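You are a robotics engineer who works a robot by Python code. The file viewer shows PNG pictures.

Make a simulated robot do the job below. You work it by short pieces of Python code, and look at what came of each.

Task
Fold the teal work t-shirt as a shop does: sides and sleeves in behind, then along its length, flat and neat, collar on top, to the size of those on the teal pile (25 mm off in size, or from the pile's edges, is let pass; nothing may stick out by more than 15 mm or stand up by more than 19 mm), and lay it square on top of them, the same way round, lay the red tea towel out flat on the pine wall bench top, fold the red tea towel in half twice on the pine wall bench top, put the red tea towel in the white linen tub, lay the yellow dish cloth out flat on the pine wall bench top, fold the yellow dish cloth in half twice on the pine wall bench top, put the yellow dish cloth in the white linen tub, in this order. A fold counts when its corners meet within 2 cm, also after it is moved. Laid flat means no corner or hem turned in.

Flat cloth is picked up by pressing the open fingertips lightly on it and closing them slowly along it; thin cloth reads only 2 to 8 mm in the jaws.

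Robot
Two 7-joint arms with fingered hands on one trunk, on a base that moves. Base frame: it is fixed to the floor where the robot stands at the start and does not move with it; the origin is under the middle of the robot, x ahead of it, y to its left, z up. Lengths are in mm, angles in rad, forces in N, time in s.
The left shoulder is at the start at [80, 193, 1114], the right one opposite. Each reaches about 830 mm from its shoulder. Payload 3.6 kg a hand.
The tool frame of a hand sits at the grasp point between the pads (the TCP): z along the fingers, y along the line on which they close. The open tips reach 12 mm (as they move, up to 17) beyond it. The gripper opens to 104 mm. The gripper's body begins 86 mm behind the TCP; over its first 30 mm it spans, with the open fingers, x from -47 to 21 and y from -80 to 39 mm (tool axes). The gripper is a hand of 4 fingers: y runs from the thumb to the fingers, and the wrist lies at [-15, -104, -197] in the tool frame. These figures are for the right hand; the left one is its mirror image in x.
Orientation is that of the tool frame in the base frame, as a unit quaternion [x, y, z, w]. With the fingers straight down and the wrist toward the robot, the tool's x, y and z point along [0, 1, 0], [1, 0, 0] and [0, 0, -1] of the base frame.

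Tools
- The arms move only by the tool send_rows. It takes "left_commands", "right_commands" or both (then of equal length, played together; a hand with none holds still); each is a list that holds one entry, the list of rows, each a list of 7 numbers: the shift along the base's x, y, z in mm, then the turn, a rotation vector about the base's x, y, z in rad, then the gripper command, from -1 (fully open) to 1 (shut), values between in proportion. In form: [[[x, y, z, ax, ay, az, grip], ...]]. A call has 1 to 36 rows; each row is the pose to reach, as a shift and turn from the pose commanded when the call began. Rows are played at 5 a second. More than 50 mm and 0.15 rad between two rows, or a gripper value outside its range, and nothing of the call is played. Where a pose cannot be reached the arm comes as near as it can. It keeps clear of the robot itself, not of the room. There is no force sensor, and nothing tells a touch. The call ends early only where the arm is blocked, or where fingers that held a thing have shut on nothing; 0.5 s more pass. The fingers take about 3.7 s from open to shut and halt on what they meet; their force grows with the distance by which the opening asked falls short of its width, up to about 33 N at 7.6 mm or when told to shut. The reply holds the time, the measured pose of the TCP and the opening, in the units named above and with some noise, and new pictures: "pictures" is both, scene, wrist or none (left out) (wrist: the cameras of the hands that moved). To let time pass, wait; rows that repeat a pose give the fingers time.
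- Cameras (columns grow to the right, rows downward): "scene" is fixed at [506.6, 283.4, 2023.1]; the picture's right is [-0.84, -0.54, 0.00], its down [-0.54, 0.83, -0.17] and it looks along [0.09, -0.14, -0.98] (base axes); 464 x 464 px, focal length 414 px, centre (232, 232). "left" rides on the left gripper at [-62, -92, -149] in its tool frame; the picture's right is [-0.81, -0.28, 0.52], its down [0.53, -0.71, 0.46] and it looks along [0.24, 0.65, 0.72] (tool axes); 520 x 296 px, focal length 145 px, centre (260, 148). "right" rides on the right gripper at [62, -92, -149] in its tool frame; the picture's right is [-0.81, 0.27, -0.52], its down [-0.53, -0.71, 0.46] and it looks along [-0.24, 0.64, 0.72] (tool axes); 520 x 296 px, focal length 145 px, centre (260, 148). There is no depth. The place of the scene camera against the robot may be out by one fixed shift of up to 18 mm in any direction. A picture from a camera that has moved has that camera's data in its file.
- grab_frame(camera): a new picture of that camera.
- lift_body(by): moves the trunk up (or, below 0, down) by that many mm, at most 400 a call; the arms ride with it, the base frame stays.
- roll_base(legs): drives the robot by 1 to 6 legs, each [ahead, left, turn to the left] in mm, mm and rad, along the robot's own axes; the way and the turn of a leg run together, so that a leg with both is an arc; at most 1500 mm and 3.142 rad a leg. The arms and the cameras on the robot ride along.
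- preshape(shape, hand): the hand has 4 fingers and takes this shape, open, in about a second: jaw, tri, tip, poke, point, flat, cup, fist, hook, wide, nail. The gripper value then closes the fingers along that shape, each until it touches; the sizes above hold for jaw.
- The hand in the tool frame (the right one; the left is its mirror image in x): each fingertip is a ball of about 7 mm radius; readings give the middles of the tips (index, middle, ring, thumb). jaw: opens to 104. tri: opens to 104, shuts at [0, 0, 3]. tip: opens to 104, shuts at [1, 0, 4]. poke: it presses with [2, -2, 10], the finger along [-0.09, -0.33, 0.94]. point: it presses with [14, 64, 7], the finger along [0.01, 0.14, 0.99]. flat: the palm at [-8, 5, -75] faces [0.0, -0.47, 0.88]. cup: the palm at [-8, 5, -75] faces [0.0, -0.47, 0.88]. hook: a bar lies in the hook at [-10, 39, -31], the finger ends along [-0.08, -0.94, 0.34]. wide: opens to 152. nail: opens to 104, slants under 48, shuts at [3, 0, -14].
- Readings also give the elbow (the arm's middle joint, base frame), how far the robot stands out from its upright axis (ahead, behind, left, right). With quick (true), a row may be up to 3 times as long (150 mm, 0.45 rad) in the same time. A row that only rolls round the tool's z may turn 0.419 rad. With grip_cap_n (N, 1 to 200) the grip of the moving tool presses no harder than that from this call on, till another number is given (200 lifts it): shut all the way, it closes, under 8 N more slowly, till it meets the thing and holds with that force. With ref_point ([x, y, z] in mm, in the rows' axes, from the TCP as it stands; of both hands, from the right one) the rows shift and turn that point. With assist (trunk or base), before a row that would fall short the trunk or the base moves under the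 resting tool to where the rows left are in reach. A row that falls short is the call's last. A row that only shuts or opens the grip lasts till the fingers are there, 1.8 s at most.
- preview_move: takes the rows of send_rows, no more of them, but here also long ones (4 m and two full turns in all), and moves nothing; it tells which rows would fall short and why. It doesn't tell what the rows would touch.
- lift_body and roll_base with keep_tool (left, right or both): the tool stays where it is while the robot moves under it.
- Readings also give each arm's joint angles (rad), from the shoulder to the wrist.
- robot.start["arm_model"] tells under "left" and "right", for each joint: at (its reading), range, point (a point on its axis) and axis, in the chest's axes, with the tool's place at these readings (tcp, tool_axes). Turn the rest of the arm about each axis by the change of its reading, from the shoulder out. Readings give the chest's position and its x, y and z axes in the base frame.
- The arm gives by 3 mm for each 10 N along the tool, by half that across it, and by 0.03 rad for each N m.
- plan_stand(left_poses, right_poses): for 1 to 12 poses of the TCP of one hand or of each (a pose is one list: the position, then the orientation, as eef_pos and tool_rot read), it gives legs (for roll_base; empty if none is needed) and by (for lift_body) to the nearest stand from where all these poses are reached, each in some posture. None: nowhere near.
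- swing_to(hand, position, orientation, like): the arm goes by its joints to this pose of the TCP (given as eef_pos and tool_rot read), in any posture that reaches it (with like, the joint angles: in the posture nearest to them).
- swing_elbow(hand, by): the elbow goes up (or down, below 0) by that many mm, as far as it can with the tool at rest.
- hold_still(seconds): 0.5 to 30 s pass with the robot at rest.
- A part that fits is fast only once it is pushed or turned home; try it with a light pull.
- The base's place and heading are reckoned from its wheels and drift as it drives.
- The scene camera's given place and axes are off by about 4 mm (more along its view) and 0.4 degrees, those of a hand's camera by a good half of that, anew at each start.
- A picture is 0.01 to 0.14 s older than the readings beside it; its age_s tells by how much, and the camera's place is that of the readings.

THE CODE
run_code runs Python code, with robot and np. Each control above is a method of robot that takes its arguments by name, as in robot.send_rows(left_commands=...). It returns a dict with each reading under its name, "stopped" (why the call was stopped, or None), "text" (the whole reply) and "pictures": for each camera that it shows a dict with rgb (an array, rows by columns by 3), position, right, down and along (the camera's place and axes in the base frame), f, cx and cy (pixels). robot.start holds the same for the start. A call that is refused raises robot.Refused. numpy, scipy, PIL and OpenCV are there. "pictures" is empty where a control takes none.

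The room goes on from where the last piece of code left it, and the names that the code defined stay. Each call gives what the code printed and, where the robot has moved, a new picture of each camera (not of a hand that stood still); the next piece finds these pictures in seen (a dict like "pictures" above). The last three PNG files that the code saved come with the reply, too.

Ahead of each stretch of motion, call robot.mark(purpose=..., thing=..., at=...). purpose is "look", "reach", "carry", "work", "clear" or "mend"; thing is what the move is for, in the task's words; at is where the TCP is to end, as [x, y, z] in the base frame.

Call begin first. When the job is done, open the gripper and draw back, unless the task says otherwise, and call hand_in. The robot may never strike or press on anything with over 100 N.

Request:
begin()

```text
The code runs in /workdir/runs/start0.
time_s: 0.0
left_eef_pos: [389.0, 321.9, 1056.3]
left_tool_rot: [0.707, 0.707, 0.0, 0.001]
left_gripper_width: 103.7
left_shape: jaw
left_fingertips: [[-5.7, 58.1, 2.9], [11.0, 59.2, 3.4], [28.8, 60.3, 0.1], [-0.3, -59.2, 2.1]]
left_joint angles: [0.874, 1.398, 0.368, 2.347, 1.478, -1.709, 0.712]
left_elbow: [119.0, 502.0, 1082.0]
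right_eef_pos: [410.4, -89.9, 1122.8]
right_tool_rot: [0.707, 0.707, 0.0, 0.0]
right_gripper_width: 103.7
right_shape: jaw
right_fingertips: [[6.1, 56.8, 2.6], [-10.1, 58.8, 4.2], [-27.9, 59.0, -0.6], [0.0, -58.7, 2.3]]
right_joint angles: [2.653, 0.747, -1.337, 2.227, -1.546, 1.745, -1.67]
right_elbow: [291.0, -384.0, 1245.0]
trunk travel left (down, up): [-347.0, 189.0]
robot x, y, heading: [-2.1, 1.9, 0.002]
stands out: [490.0, 270.0, 570.0, 450.0]
chest position: [62.5, 0.0, 1125.0]
chest axes: [[0.8498, 0.0, -0.5271], [0.0, 1.0, 0.0], [0.5271, 0.0, 0.8498]]
at 0 s; pictures: scene, right, left
```

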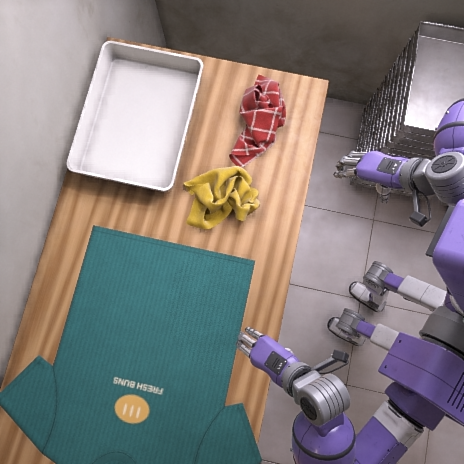

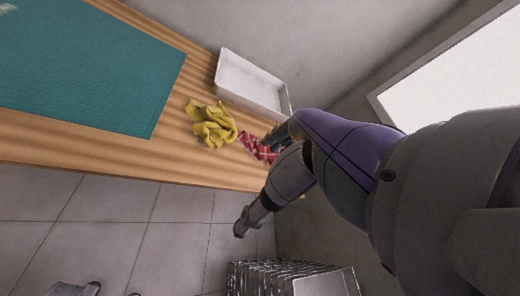

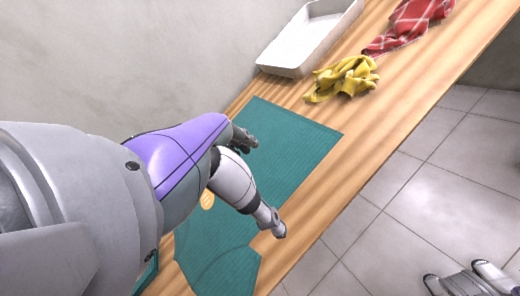

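```python
import numpy as np, cv2, json, os
from PIL import Image
S=robot.start
print(S.keys())
for k,v in S.items():
    if k not in('pictures','text'): print(k, v)
for k,p in S['pictures'].items():
    print(k,{a:(b if a!='rgb' else b.shape) for a,b in p.items()})
def save(p,name,scale=2,crop=None):
    im=p['rgb'] if isinstance(p,dict) else p
    if crop is not None:
        x0,y0,x1,y1=crop; im=im[y0:y1,x0:x1]
    im=cv2.resize(np.ascontiguousarray(im),None,fx=scale,fy=scale,interpolation=cv2.INTER_CUBIC)
    Image.fromarray(im).save(name)
save(S['pictures']['scene'],'a.png',2.4)
save(S['pictures']['left'],'b.png',2.5)
save(S['pictures']['right'],'c.png',2.5)
```

```text
dict_keys(['stopped', 'text', 'time_s', 'left_eef_pos', 'left_tool_rot', 'left_gripper_width', 'left_shape', 'left_fingertips', 'left_joint angles', 'left_elbow', 'right_eef_pos', 'right_tool_rot', 'right_gripper_width', 'right_shape', 'right_fingertips', 'right_joint angles', 'right_elbow', 'trunk travel left (down, up)', 'robot x, y, heading', 'stands out', 'chest position', 'chest axes', 'pictures', 'arm_model'])
stopped None
time_s 0.0
left_eef_pos [389.0, 321.9, 1056.3]
left_tool_rot [0.707, 0.707, 0.0, 0.001]
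left_gripper_width 103.7
left_shape jaw
left_fingertips [[-5.7, 58.1, 2.9], [11.0, 59.2, 3.4], [28.8, 60.3, 0.1], [-0.3, -59.2, 2.1]]
left_joint angles [0.874, 1.398, 0.368, 2.347, 1.478, -1.709, 0.712]
left_elbow [119.0, 502.0, 1082.0]
right_eef_pos [410.4, -89.9, 1122.8]
right_tool_rot [0.707, 0.707, 0.0, 0.0]
right_gripper_width 103.7
right_shape jaw
right_fingertips [[6.1, 56.8, 2.6], [-10.1, 58.8, 4.2], [-27.9, 59.0, -0.6], [0.0, -58.7, 2.3]]
right_joint angles [2.653, 0.747, -1.337, 2.227, -1.546, 1.745, -1.67]
right_elbow [291.0, -384.0, 1245.0]
trunk travel left (down, up) [-347.0, 189.0]
robot x, y, heading [-2.1, 1.9, 0.002]
stands out [490.0, 270.0, 570.0, 450.0]
chest position [62.5, 0.0, 1125.0]
chest axes [[0.8498, 0.0, -0.5271], [0.0, 1.0, 0.0], [0.5271, 0.0, 0.8498]]
arm_model {'left': {'at': [0.87424, 1.39766, 0.36757, 2.34817, 1.47829, -1.70868, 0.71192], 'range': [[-1.15192, 2.96706], [-0.40143, 2.56563], [-2.56563, 2.56563], [0.03491, 2.51327], [-2.86234, 2.86234], [-2.00713, 2.00713], [-3.00197, 3.00197]], 'point': [[20.0, 124.6, 0.0], [20.0, 192.6, 0.0], [32.4, 284.8, -10.3], [70.8, 501.7, -7.0], [93.2, 463.9, 79.1], [120.7, 337.2, 225.9], [172.0, 337.1, 206.1]], 'axis': [[0.0, -1.0, 0.0], [0.6415, 0.0, 0.7671], [-0.1321, -0.9851, 0.1105], [0.9357, -0.1607, -0.3141], [-0.1406, 0.6468, -0.7496], [-0.2359, -0.7572, -0.6091], [-0.9331, 0.0014, 0.3596]], 'slides': [False, False, False, False, False, False, False], 'tcp': [313.6, 321.9, 113.7], 'tool_axes': [[0.0013, 1.0, -0.0007], [0.8487, -0.0007, 0.5288], [0.5288, -0.0013, -0.8487]]}, 'right': {'at': [2.65273, 0.74735, -1.3364, 2.22617, -1.54706, 1.74603, -1.67063], 'range': [[-1.15192, 2.96706], [-0.40143, 2.56563], [-2.56563, 2.56563], [0.03491, 2.51327], [-2.86234, 2.86234], [-2.00713, 2.00713], [-3.00197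, 3.00197]], 'point': [[20.0, -124.6, 0.0], [20.0, -192.6, 0.0], [52.2, -256.2, 60.6], [130.6, -383.9, 222.2], [128.8, -296.6, 263.7], [104.0, -104.7, 294.0], [155.3, -104.8, 274.1]], 'axis': [[0.0, -1.0, 0.0], [0.8828, 0.0, -0.4697], [0.3445, -0.6797, 0.6475], [-0.9328, -0.1703, 0.3175], [-0.1263, 0.9799, 0.1546], [-0.3596, 0.1, -0.9278], [0.9324, -0.0007, -0.3614]], 'slides': [False, False, False, False, False, False, False], 'tcp': [296.8, -89.9, 181.5], 'tool_axes': [[0.0008, 1.0, 0.0001], [0.8498, -0.0008, 0.5271], [0.5271, -0.0003, -0.8498]]}}
scene {'position': array([ 506.6,  283.4, 2023.1]), 'right': array([-0.8392, -0.5439,  0.    ]), 'down': array([-0.5357,  0.8265, -0.1728]), 'along': array([ 0.094, -0.145, -0.985]), 'f': 414.4, 'cx': 232.0, 'cy': 232.0, 'age_s': 0.057, 'rgb': (464, 464, 3)}
right {'position': array([ 318.3,  -29.2, 1271.7]), 'right': array([ 0.2742, -0.8112,  0.5165]), 'down': array([-0.7141, -0.5315, -0.4556]), 'along': array([ 0.6441, -0.2439, -0.725 ]), 'f': 144.7, 'cx': 260.0, 'cy': 148.0, 'age_s': 0.013, 'rgb': (296, 520, 3)}
left {'position': array([ 295.8,  260. , 1204.7]), 'right': array([-0.2749, -0.8101, -0.5178]), 'down': array([-0.712 ,  0.5335, -0.4566]), 'along': array([ 0.6462,  0.2432, -0.7234]), 'f': 144.7, 'cx': 260.0, 'cy': 148.0, 'age_s': 0.038, 'rgb': (296, 520, 3)}
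at 0 s; pictures: a.png, b.png, c.png
```

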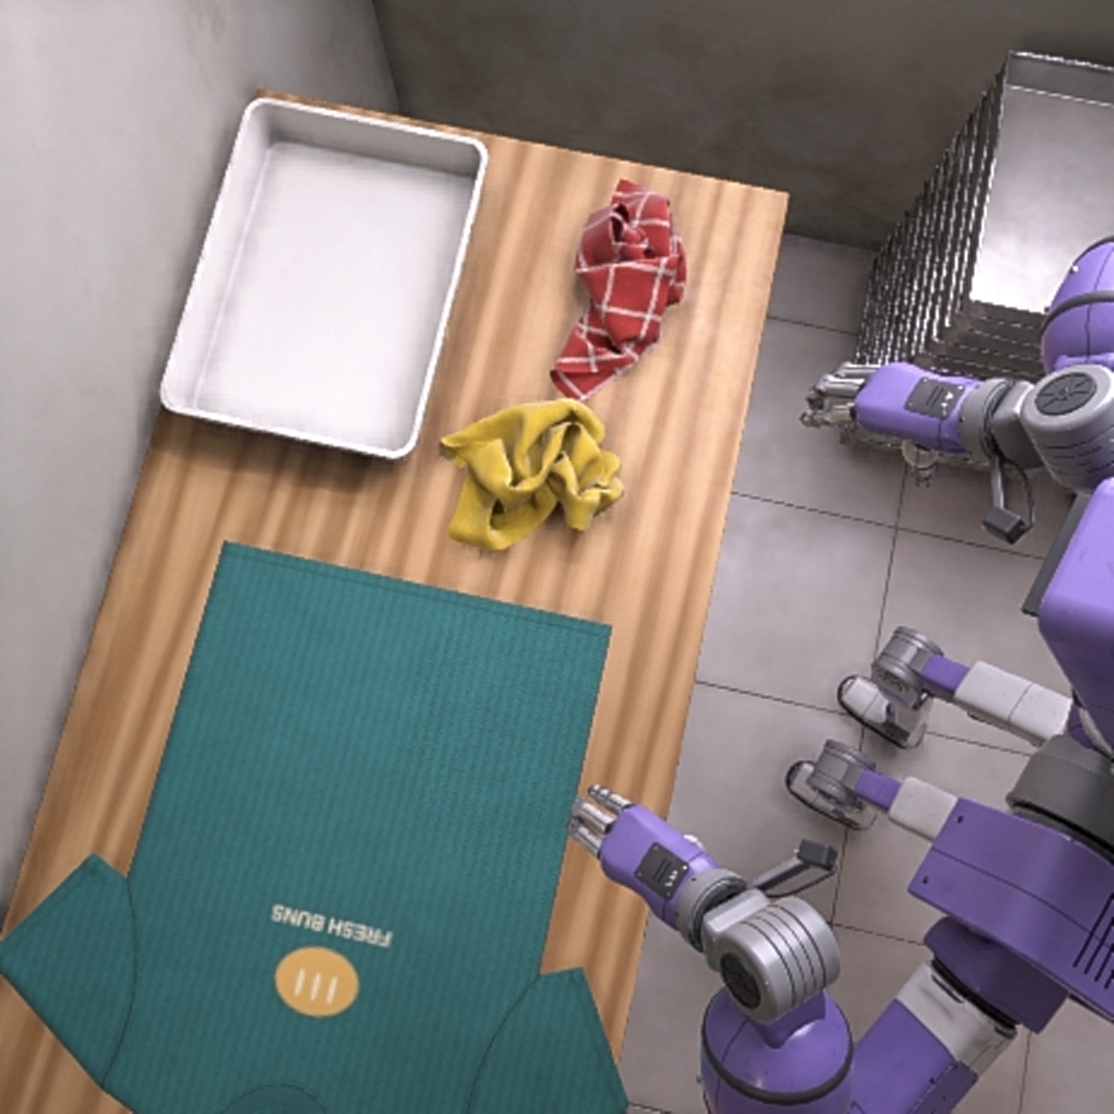

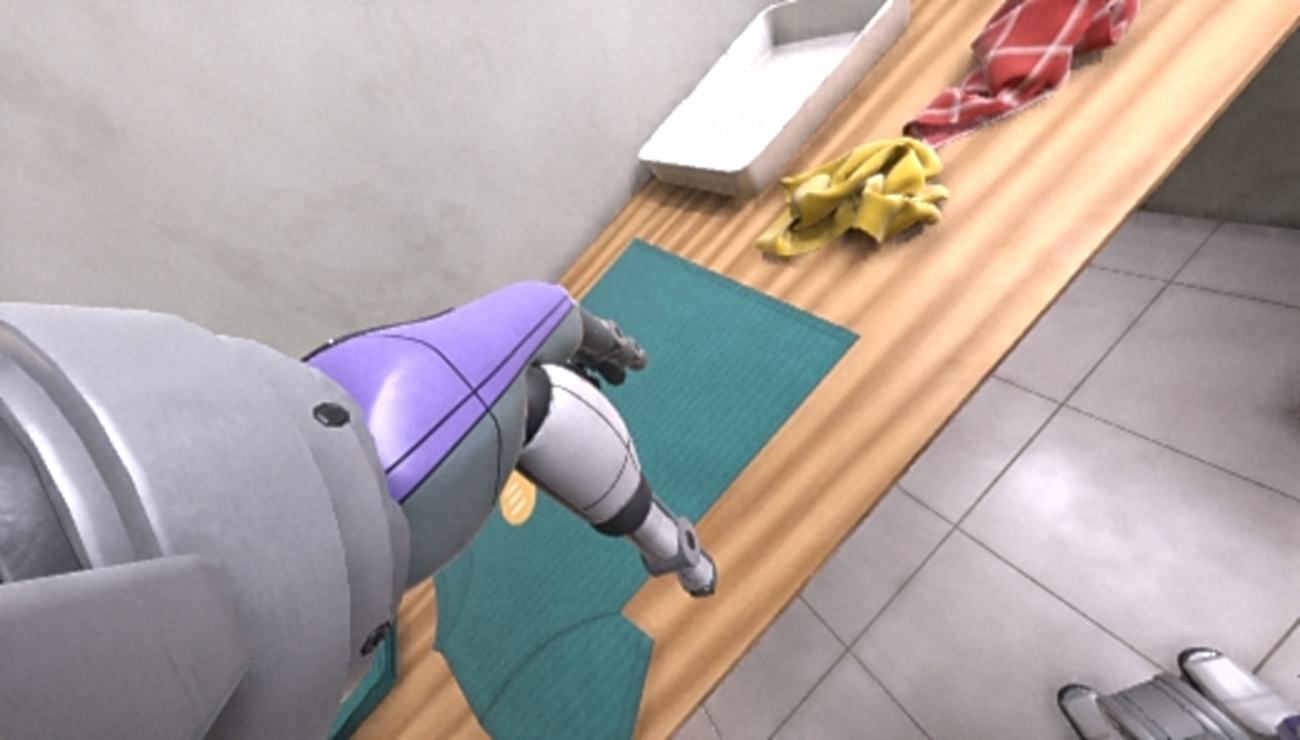

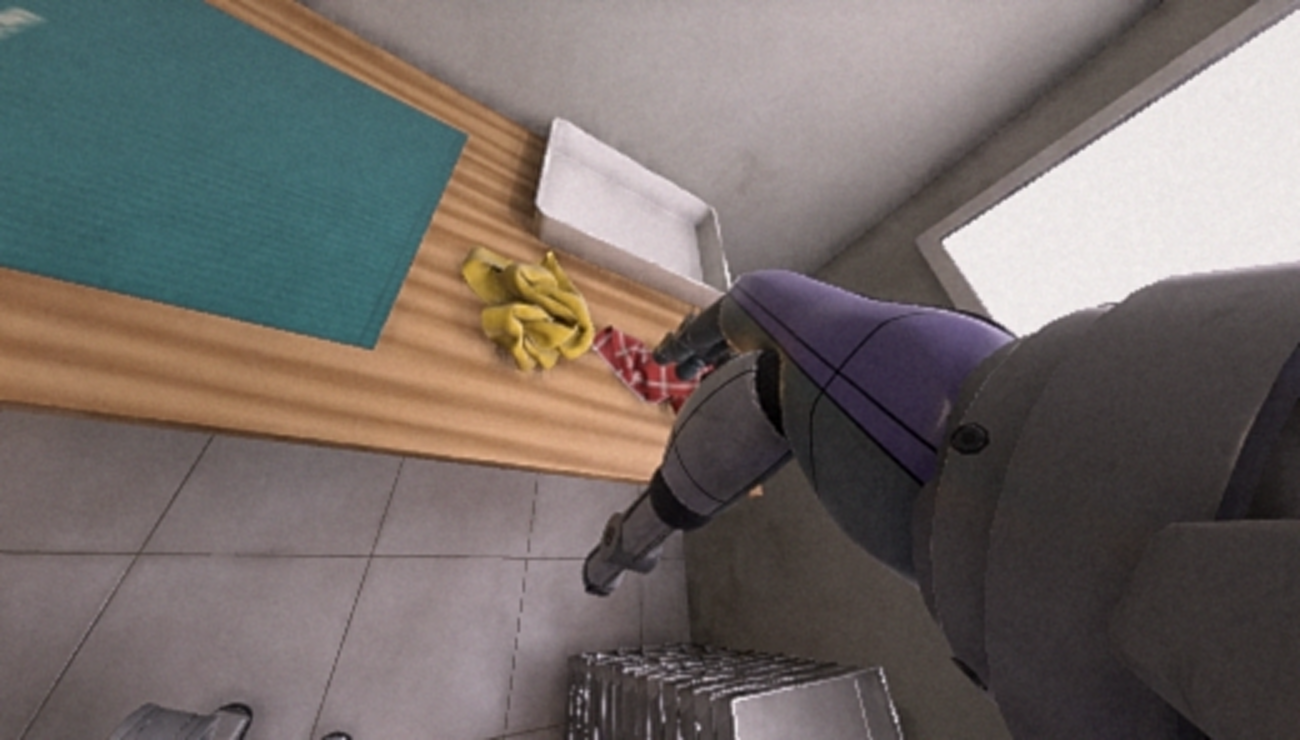

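```python
def ray(p,u,v):
    d=p['along']+p['right']*(u-p['cx'])/p['f']+p['down']*(v-p['cy'])/p['f']
    return np.array(p['position'],float),d/np.linalg.norm(d)
def onz(p,u,v,z):
    o,d=ray(p,u,v); return o+d*(z-o[2])/d[2]
def tri(obs):
    A=np.zeros((3,3));b=np.zeros(3)
    for p,u,v in obs:
        o,d=ray(p,u,v);M=np.eye(3)-np.outer(d,d);A+=M;b+=M@o
    x=np.linalg.solve(A,b)
    return x,[round(float(np.linalg.norm(np.cross(ray(p,u,v)[1],x-ray(p,u,v)[0]))),1) for p,u,v in obs]
def proj(p,X):
    d=np.asarray(X,float)-p['position']; z=d@p['along']
    return np.stack([p['cx']+p['f']*(d@p['right'])/z,p['cy']+p['f']*(d@p['down'])/z],-1)
np.set_printoptions(precision=1,suppress=True,linewidth=160)
P=S['pictures'];sc,L,R=P['scene'],P['left'],P['right']
for nm,a,b,c in [('far',(224,541),(636,238),(467,135)),('near',(611,626),(860,336),(374,349))]:
    o=[(sc,a[0]/2.4,a[1]/2.4),(L,b[0]/2.5,b[1]/2.5),(R,c[0]/2.5,c[1]/2.5)]
    print(nm,tri(o),tri(o[1:]),tri(o[:2]),tri([o[0],o[2]]))
print(tri([(sc,583/2.4,967/2.4),(L,654/2.5,638/2.5)]))
print(tri([(sc,540/2.4,974/2.4),(L,622/2.5,612/2.5)]))
print(tri([(sc,317/2.4,982/2.4),(L,517/2.5,497/2.5)]))
print(tri([(sc,789/2.4,192/2.4),(R,762/2.5,491/2.5)]))
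```

```text
far (array([980.8, 317.4, 802.7]), [4.8, 2.4, 3.2]) (array([978.2, 319.2, 803.5]), [1.5, 1.5]) (array([982.5, 316.4, 802.8]), [3.4, 3.4]) (array([980.5, 316.1, 802.5]), [3.9, 3.9])
near (array([521. , 143.8, 805.4]), [3.5, 3.3, 0.6]) (array([523.7, 145.8, 800.6]), [0.1, 0.1]) (array([521. , 143.5, 804.2]), [3.4, 3.4]) (array([519.5, 141.4, 811.3]), [0.6, 0.6])
(array([337.1, 490.4, 815.1]), [1.1, 1.1])
(array([372.6, 525.8, 808.1]), [0.1, 0.1])
(array([582. , 674.8, 807.8]), [2.5, 2.5])
(array([ 633. , -468.1,  810.2]), [5.1, 5.1])
at 0 s; pictures: none, as the robot has not moved
```

```python
ZT=802
for nm,u,v in [('corner near right',789,192),('near edge',622,1060),('near edge',700,668),('far right',260,92),('far edge',163,412),('far edge',0,935),('hemfar',224,541),('hemnear',611,626),('armpit far',129,876),('sleeve far a',95,853),('sleeve far b',0,965),('shoulder far',102,1085),('armpit near',540,974),('sleeve near a',583,967)]:
    print(nm,onz(sc,u/2.4,v/2.4,ZT))
for nm,u,v in [('edge',1300,25),('edge',660,740),('sleeve a',654,638),('armpit',622,612),('shoulder',487,728),('collar',437,650),('pile',396,680),('pile',340,738),('pile',392,650)]:
    print('L',nm,onz(L,u/2.5,v/2.5,ZT))
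for nm,u,v in [('edge',0,402),('edge',640,481)]:
    print('R',nm,onz(R,u/2.5,v/2.5,ZT))
```

```text
corner near right [ 631.9 -478.6  802. ]
near edge [242.4 553.8 802. ]
near edge [401.2 124.2 802. ]
far right [1309.8 -214.8  802. ]
far edge [1148.1  219.8  802. ]
far edge [925.1 834.  802. ]
hemfar [983.1 313.1 802. ]
hemnear [520.1 139.9 802. ]
armpit far [838.8 699.1 802. ]
sleeve far a [888.5 700.1 802. ]
sleeve far b [904.4 860.1 802. ]
shoulder far [725.8 898.8 802. ]
armpit near [372.  526.9 802. ]
sleeve near a [334.3 493.3 802. ]
L edge [ 570.6 -308.9  802. ]
L edge [265.8 516.2 802. ]
L sleeve a [339.4 497.5 802. ]
L armpit [373.7 529.9 802. ]
L shoulder [323.8 745.7 802. ]
L collar [429.9 851.1 802. ]
L pile [418.6 940.5 802. ]
L pile [ 381. 1061.  802.]
L pile [461.5 962.3 802. ]
R edge [342.8 294.4 802. ]
R edge [ 541.3 -234.7  802. ]
at 0 s; pictures: none, as the robot has not moved
```

```python
TH=0.3605
EA=np.array([np.cos(TH),np.sin(TH),0]);EB=np.array([-np.sin(TH),np.cos(TH),0]);EZ=np.array([0,0,1.])
RB=np.stack([EA,EB,EZ],1)
def W(a,b=None,z=None):
    if b is None: return RB@np.asarray(a,float)
    return a*EA+b*EB+z*EZ
def B(x): return RB.T@np.asarray(x,float)
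def ortho(p,a0,a1,b0,b1,z=None,s=1.0,grid=100,name=None):
    # up = +a (into the bench), left = +b
    z=ZT if z is None else z
    aa=a1-(np.arange(int((a1-a0)*s))+.5)/s; bb=b1-(np.arange(int((b1-b0)*s))+.5)/s
    Bb,Aa=np.meshgrid(bb,aa)
    X=Aa[...,None]*EA+Bb[...,None]*EB+z*EZ
    d=X-p['position'];zz=d@p['along']
    u=p['cx']+p['f']*(d@p['right'])/zz-0.5;v=p['cy']+p['f']*(d@p['down'])/zz-0.5
    u[zz<=1]=-99
    im=cv2.remap(np.ascontiguousarray(p['rgb']),u.astype(np.float32),v.astype(np.float32),cv2.INTER_CUBIC)
    if grid:
        ov=im.copy()
        for a in range(int(np.ceil(a0/grid))*grid,int(a1)+1,grid):
            y=int((a1-a)*s);cv2.line(ov,(0,y),(im.shape[1],y),(255,255,255),1)
        for b in range(int(np.ceil(b0/grid))*grid,int(b1)+1,grid):
            x=int((b1-b)*s);cv2.line(ov,(x,0),(x,im.shape[0]),(255,255,255),1)
        im=cv2.addWeighted(ov,.3,im,.7,0)
        for a in range(int(np.ceil(a0/grid))*grid,int(a1)+1,grid):
            cv2.putText(im,str(a),(2,int((a1-a)*s)-2),0,.42,(0,255,255),1,cv2.LINE_AA)
        for b in range(int(np.ceil(b0/grid))*grid,int(b1)+1,grid):
            cv2.putText(im,str(b),(int((b1-b)*s)+2,12),0,.42,(255,255,0),1,cv2.LINE_AA)
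    if name: Image.fromarray(im).save(name)
    return im
ortho(sc,300,1250,-750,900,s=.85,name='a.png')
ortho(L,300,1250,-400,1250,s=.85,name='b.png')
ortho(R,300,1250,-750,900,s=.85,name='c.png');
```

```text
at 0 s; pictures: a.png, b.png, c.png
```

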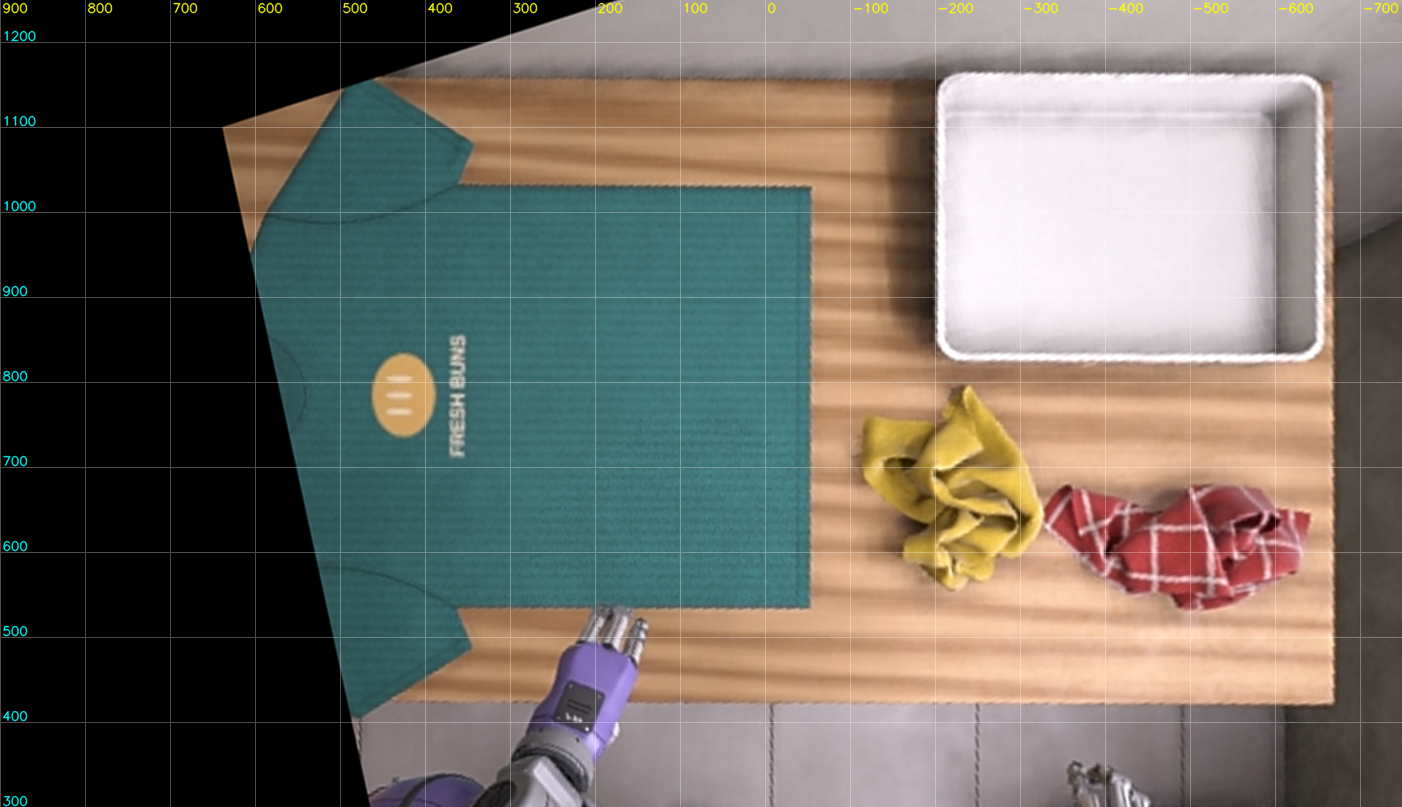

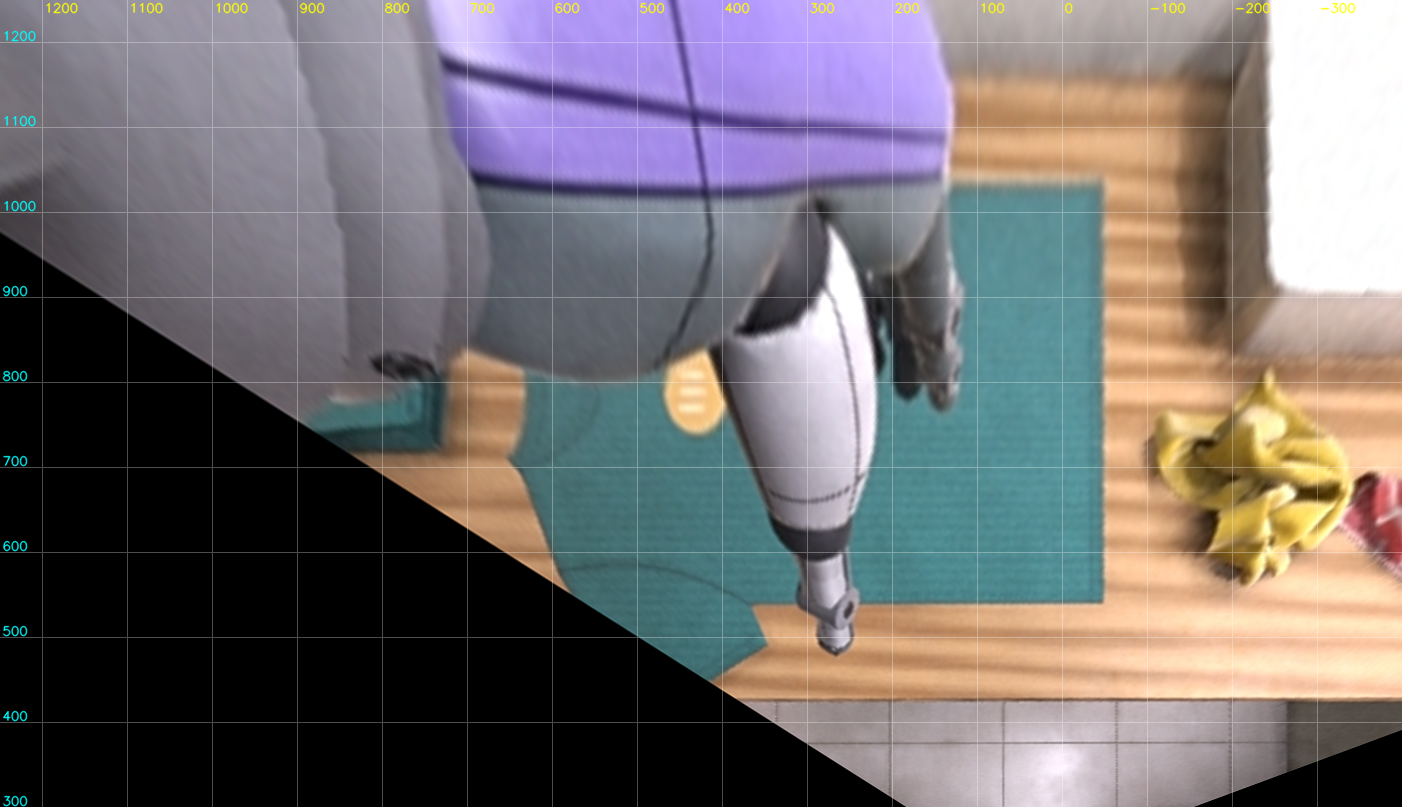

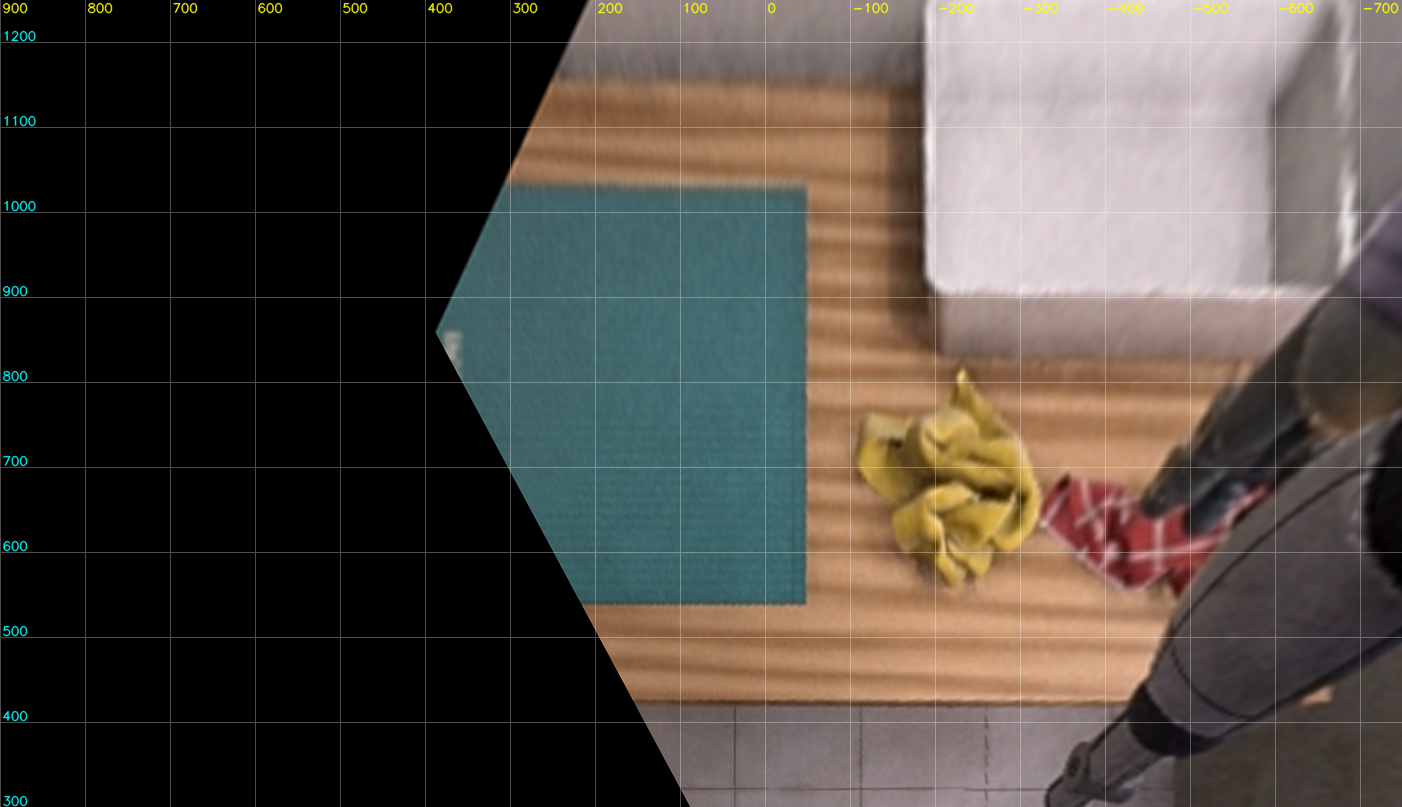

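```python
from scipy.spatial.transform import Rotation as Rot, Slerp
R0=np.array([[0,1,0],[1,0,0],[0,0,-1.]]).T
def TR(yaw=0,pitch=0,roll=0):
    # tool rotation (base frame). yaw: about z from facing the bench; pitch>0: fingers lean to tool +y (away from wrist); roll about tool y
    return Rot.from_euler('z',TH+yaw)*Rot.from_matrix(R0)*Rot.from_euler('x',-pitch)*Rot.from_euler('y',roll)
def pose(a,b,z,**k): return list(map(float,W(a,b,z)))+list(map(float,TR(**k).as_quat()))
print(TR(pitch=.5).as_matrix().T@RB)
for aa in (665,800,900,1000,1050):
    r=robot.plan_stand(left_poses=[pose(aa,625,805)],right_poses=[pose(aa,-35,805)])
    print(aa,r['text'] if r else r)
save(L,'a.png',5,(100,150,300,296))
save(sc,'b.png',5,(0,320,270,464))
```

```text
[[-0.   1.   0. ]
 [ 0.9  0.   0.5]
 [ 0.5  0.  -0.9]]
665 legs: [[150.0, 150.0, 0.0]]
by: 0.0
800 legs: [[150.0, 225.0, 0.0]]
by: 0.0
900 legs: [[300.0, 300.0, 0.0]]
by: 0.0
1000 legs: [[300.0, 375.0, 0.0], [0.0, 0.0, 0.262]]
by: 0.0
1050 legs: [[300.0, 375.0, 0.0], [0.0, 0.0, 0.262]]
by: 0.0
at 0 s; pictures: scene, a.png, b.png
```

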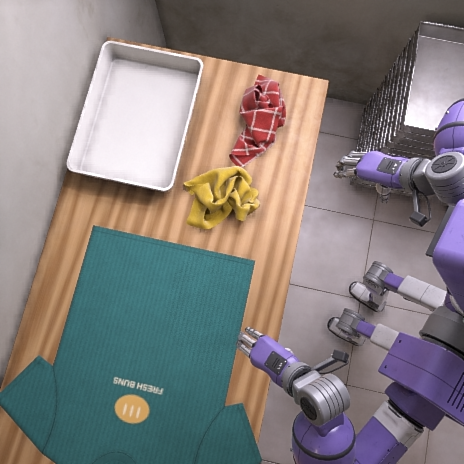

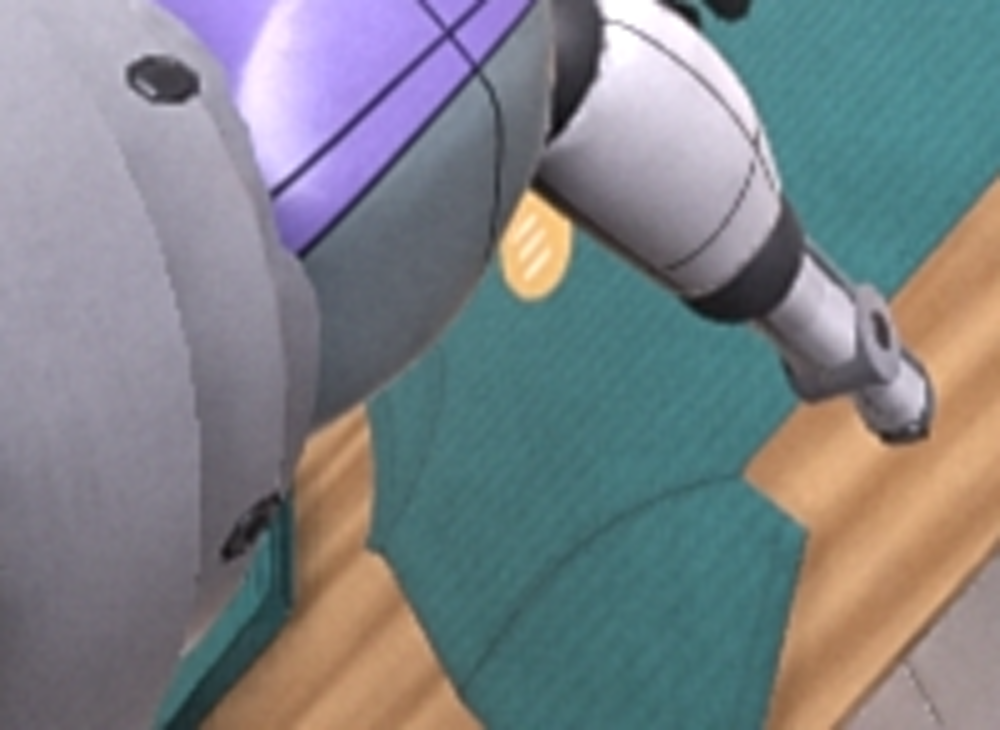

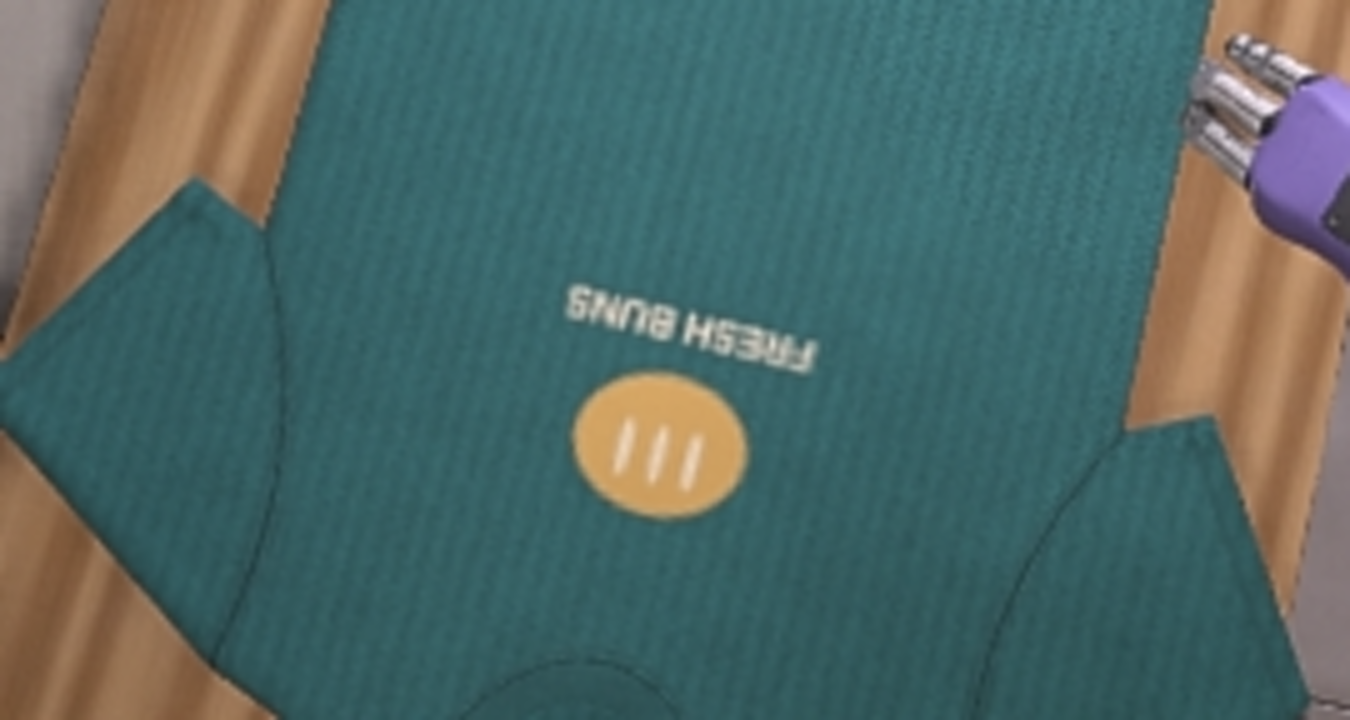

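```python
for z in (0,100,200): print(z,onz(sc,838/2.4,690/2.4,z),onz(sc,786/2.4,778/2.4,z),onz(sc,905/2.4,655/2.4,z))
print(tri([(sc,845/2.4,690/2.4),(L,1195/2.5,660/2.5),(R,340/2.5,738/2.5)]))
for z in (400,500,600,700): print(z,onz(sc,910/2.4,887/2.4,z),onz(sc,960/2.4,797/2.4,z))
for z in (900,1000,1100,1200): print(z,onz(sc,1022/2.4,612/2.4,z))
AM=S['arm_model']
def fk(side,q):
    m=AM[side];T=np.eye(4);pts=[]
    for i in range(7):
        ax=np.array(m['axis'][i]);p=np.array(m['point'][i]);r=Rot.from_rotvec(ax/np.linalg.norm(ax)*(q[i]-m['at'][i])).as_matrix()
        pts.append(T[:3,:3]@p+T[:3,3])
        M=np.eye(4);M[:3,:3]=r;M[:3,3]=p-r@p;T=T@M
    return T[:3,:3]@np.array(m['tcp'])+T[:3,3],T[:3,:3]@np.array(m['tool_axes']).T,np.array(pts)
p,Rm,pts=fk('left',AM['left']['at'])
print(np.linalg.norm(pts[3]-pts[1]),np.linalg.norm(pts[5]-pts[3]),np.linalg.norm(pts[6]-pts[5]),Rm.T@(pts[6]-p),Rm.T@(pts[5]-p))
print([m for m in dir(robot) if not m.startswith('_')])
save(sc,'a.png',5,(300,200,464,464))
```

```text
0 [ 75.1 -94.    0. ] [ 74.6 112.4   0. ] [  -3.6 -229.     0. ]
100 [ 96.4 -75.4 100. ] [ 95.9 120.8 100. ] [  21.6 -203.7  100. ]
200 [117.8 -56.7 200. ] [117.3 129.3 200. ] [  46.8 -178.4  200. ]
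(array([ 69.3, -99.5,  -6.6]), [7.9, 7.5, 0.4])
400 [-88.  184.1 400. ] [-87.2  21.2 400. ]
500 [-51.4 190.2 500. ] [-50.6  37.3 500. ]
600 [-14.8 196.4 600. ] [-14.   53.5 600. ]
700 [ 21.9 202.5 700. ] [ 22.6  69.6 700. ]
900 [ 135.9 -115.8  900. ]
1000 [ 168.9  -80.3 1000. ]
1100 [ 201.9  -44.7 1100. ]
1200 [ 234.9   -9.2 1200. ]
313.32483144493995 289.4696357133162 54.988544261509595 [  15.   -71.3 -153.3] [  15.  -104.4 -197.2]
['Refused', 'start']
at 0 s; pictures: a.png
```

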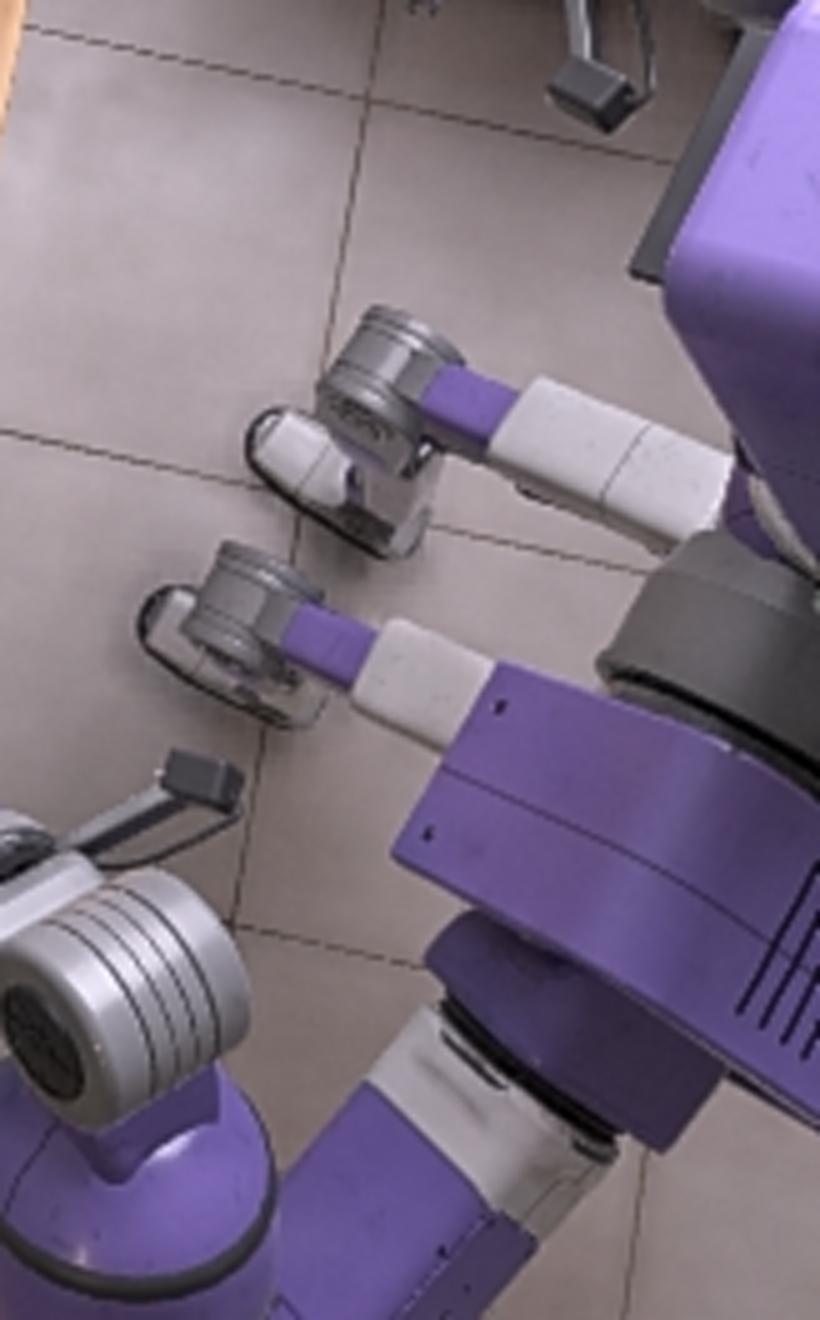

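```python
ST=dict(S)
def upd(r):
    global ST,LAST
    LAST=r
    for k,v in r.items():
        if k not in('pictures','text'): ST[k]=v
    return r
def show(r=None):
    r=ST
    for s in('left','right'):
        Rm=RB.T@Rot.from_quat(r[s+'_tool_rot']).as_matrix()
        print(s,'abz',B(r[s+'_eef_pos']),'w',r[s+'_gripper_width'],'y',np.round(Rm[:,1],2).tolist(),'z',np.round(Rm[:,2],2).tolist(),'q',np.round(r[s+'_joint angles'],2).tolist(),'elb',B(r[s+'_elbow']))
    x,y,h=r['robot x, y, heading']
    print('base ab',B([x,y,0])[:2],'head',round(h-TH,3),'chest',B(r['chest position']),'travel',r['trunk travel left (down, up)'],'t',r['time_s'],'stopped',r['stopped'])
def leg_to(a,b,yaw=0):
    x,y,h=ST['robot x, y, heading'];d=W(a,b,0)[:2]-[x,y];w=TH+yaw-h
    c,s=np.cos(h),np.sin(h);d=np.array([c*d[0]+s*d[1],-s*d[0]+c*d[1]])
    if abs(w)>1e-4:
        V=np.array([[np.sin(w)/w,-(1-np.cos(w))/w],[(1-np.cos(w))/w,np.sin(w)/w]]);d=np.linalg.solve(V,d)
    return [float(d[0]),float(d[1]),float(w)]
lg=leg_to(220,300);print(lg)
robot.mark(purpose='reach',thing='teal work t-shirt',at=list(map(float,W(610,620,1056))))
r=upd(robot.roll_base(legs=[lg]));print(r['text']);show()
```

```text
[165.59606584486392, 333.9555389573197, 0.3585]
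time_s: 3.4
left_eef_pos: [353.0, 799.5, 1056.2]
left_tool_rot: [0.569, 0.823, 0.0, 0.001]
left_gripper_width: 103.7
left_shape: jaw
left_fingertips: [[-5.7, 58.1, 2.9], [11.0, 59.2, 3.4], [28.8, 60.3, 0.1], [-0.3, -59.2, 2.1]]
left_joint angles: [0.874, 1.396, 0.368, 2.347, 1.478, -1.709, 0.712]
left_elbow: [37.0, 872.0, 1082.0]
right_eef_pos: [518.5, 422.0, 1123.0]
right_tool_rot: [0.569, 0.823, 0.0, 0.001]
right_gripper_width: 103.7
right_shape: jaw
right_fingertips: [[6.1, 56.8, 2.6], [-10.1, 58.8, 4.2], [-27.9, 59.0, -0.6], [0.0, -58.7, 2.3]]
right_joint angles: [2.653, 0.747, -1.337, 2.225, -1.546, 1.747, -1.67]
right_elbow: [510.9, 104.0, 1245.0]
trunk travel left (down, up): [-347.0, 189.0]
robot x, y, heading: [100.8, 360.8, 0.361]
stands out: [490.0, 270.0, 570.0, 450.0]
chest position: [161.4, 383.0, 1125.0]
chest axes: [[0.7952, 0.3002, -0.5268], [-0.3536, 0.9354, -0.0007], [0.4926, 0.1868, 0.85]]
left abz [ 612.3  623.6 1056.2] w 103.7 y [1.0, 0.0, 0.0] z [0.0, -0.0, -1.0] q [0.87, 1.4, 0.37, 2.35, 1.48, -1.71, 0.71] elb [ 342.2  802.9 1082. ]
right abz [ 634.  212. 1123.] w 103.7 y [1.0, 0.0, 0.0] z [0.0, -0.0, -1.0] q [2.65, 0.75, -1.34, 2.22, -1.55, 1.75, -1.67] elb [ 514.7  -82.9 1245. ]
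base ab [221.6 302.1] head 0.001 chest [ 286.1  301.4 1125. ] travel [-347.0, 189.0] t 3.4 stopped None
at 3 s; pictures: scene, right, left
```

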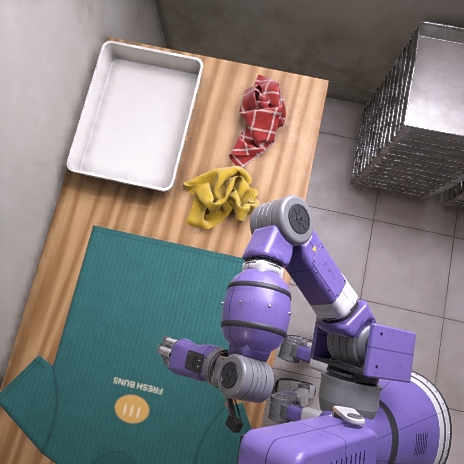

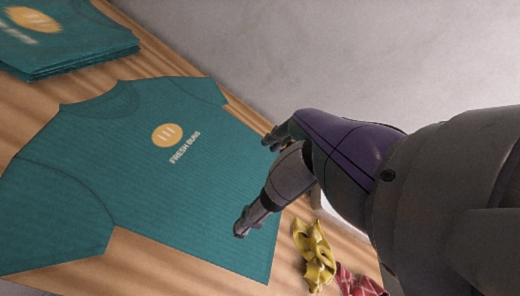

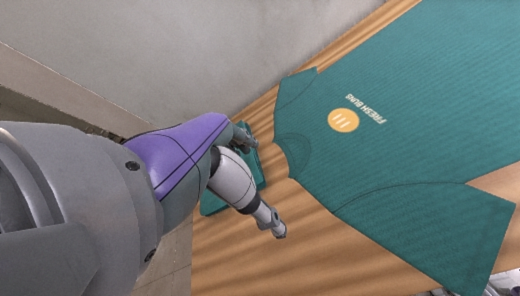

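```python
P1=dict(seen)
save(P1['right'],'a.png',6,(0,0,230,170))
ortho(P1['right'],350,1250,200,1300,s=1.1,name='b.png')
ortho(P1['left'],350,1250,200,1300,s=1.1,name='c.png');
```

```text
at 3 s; pictures: a.png, b.png, c.png
```

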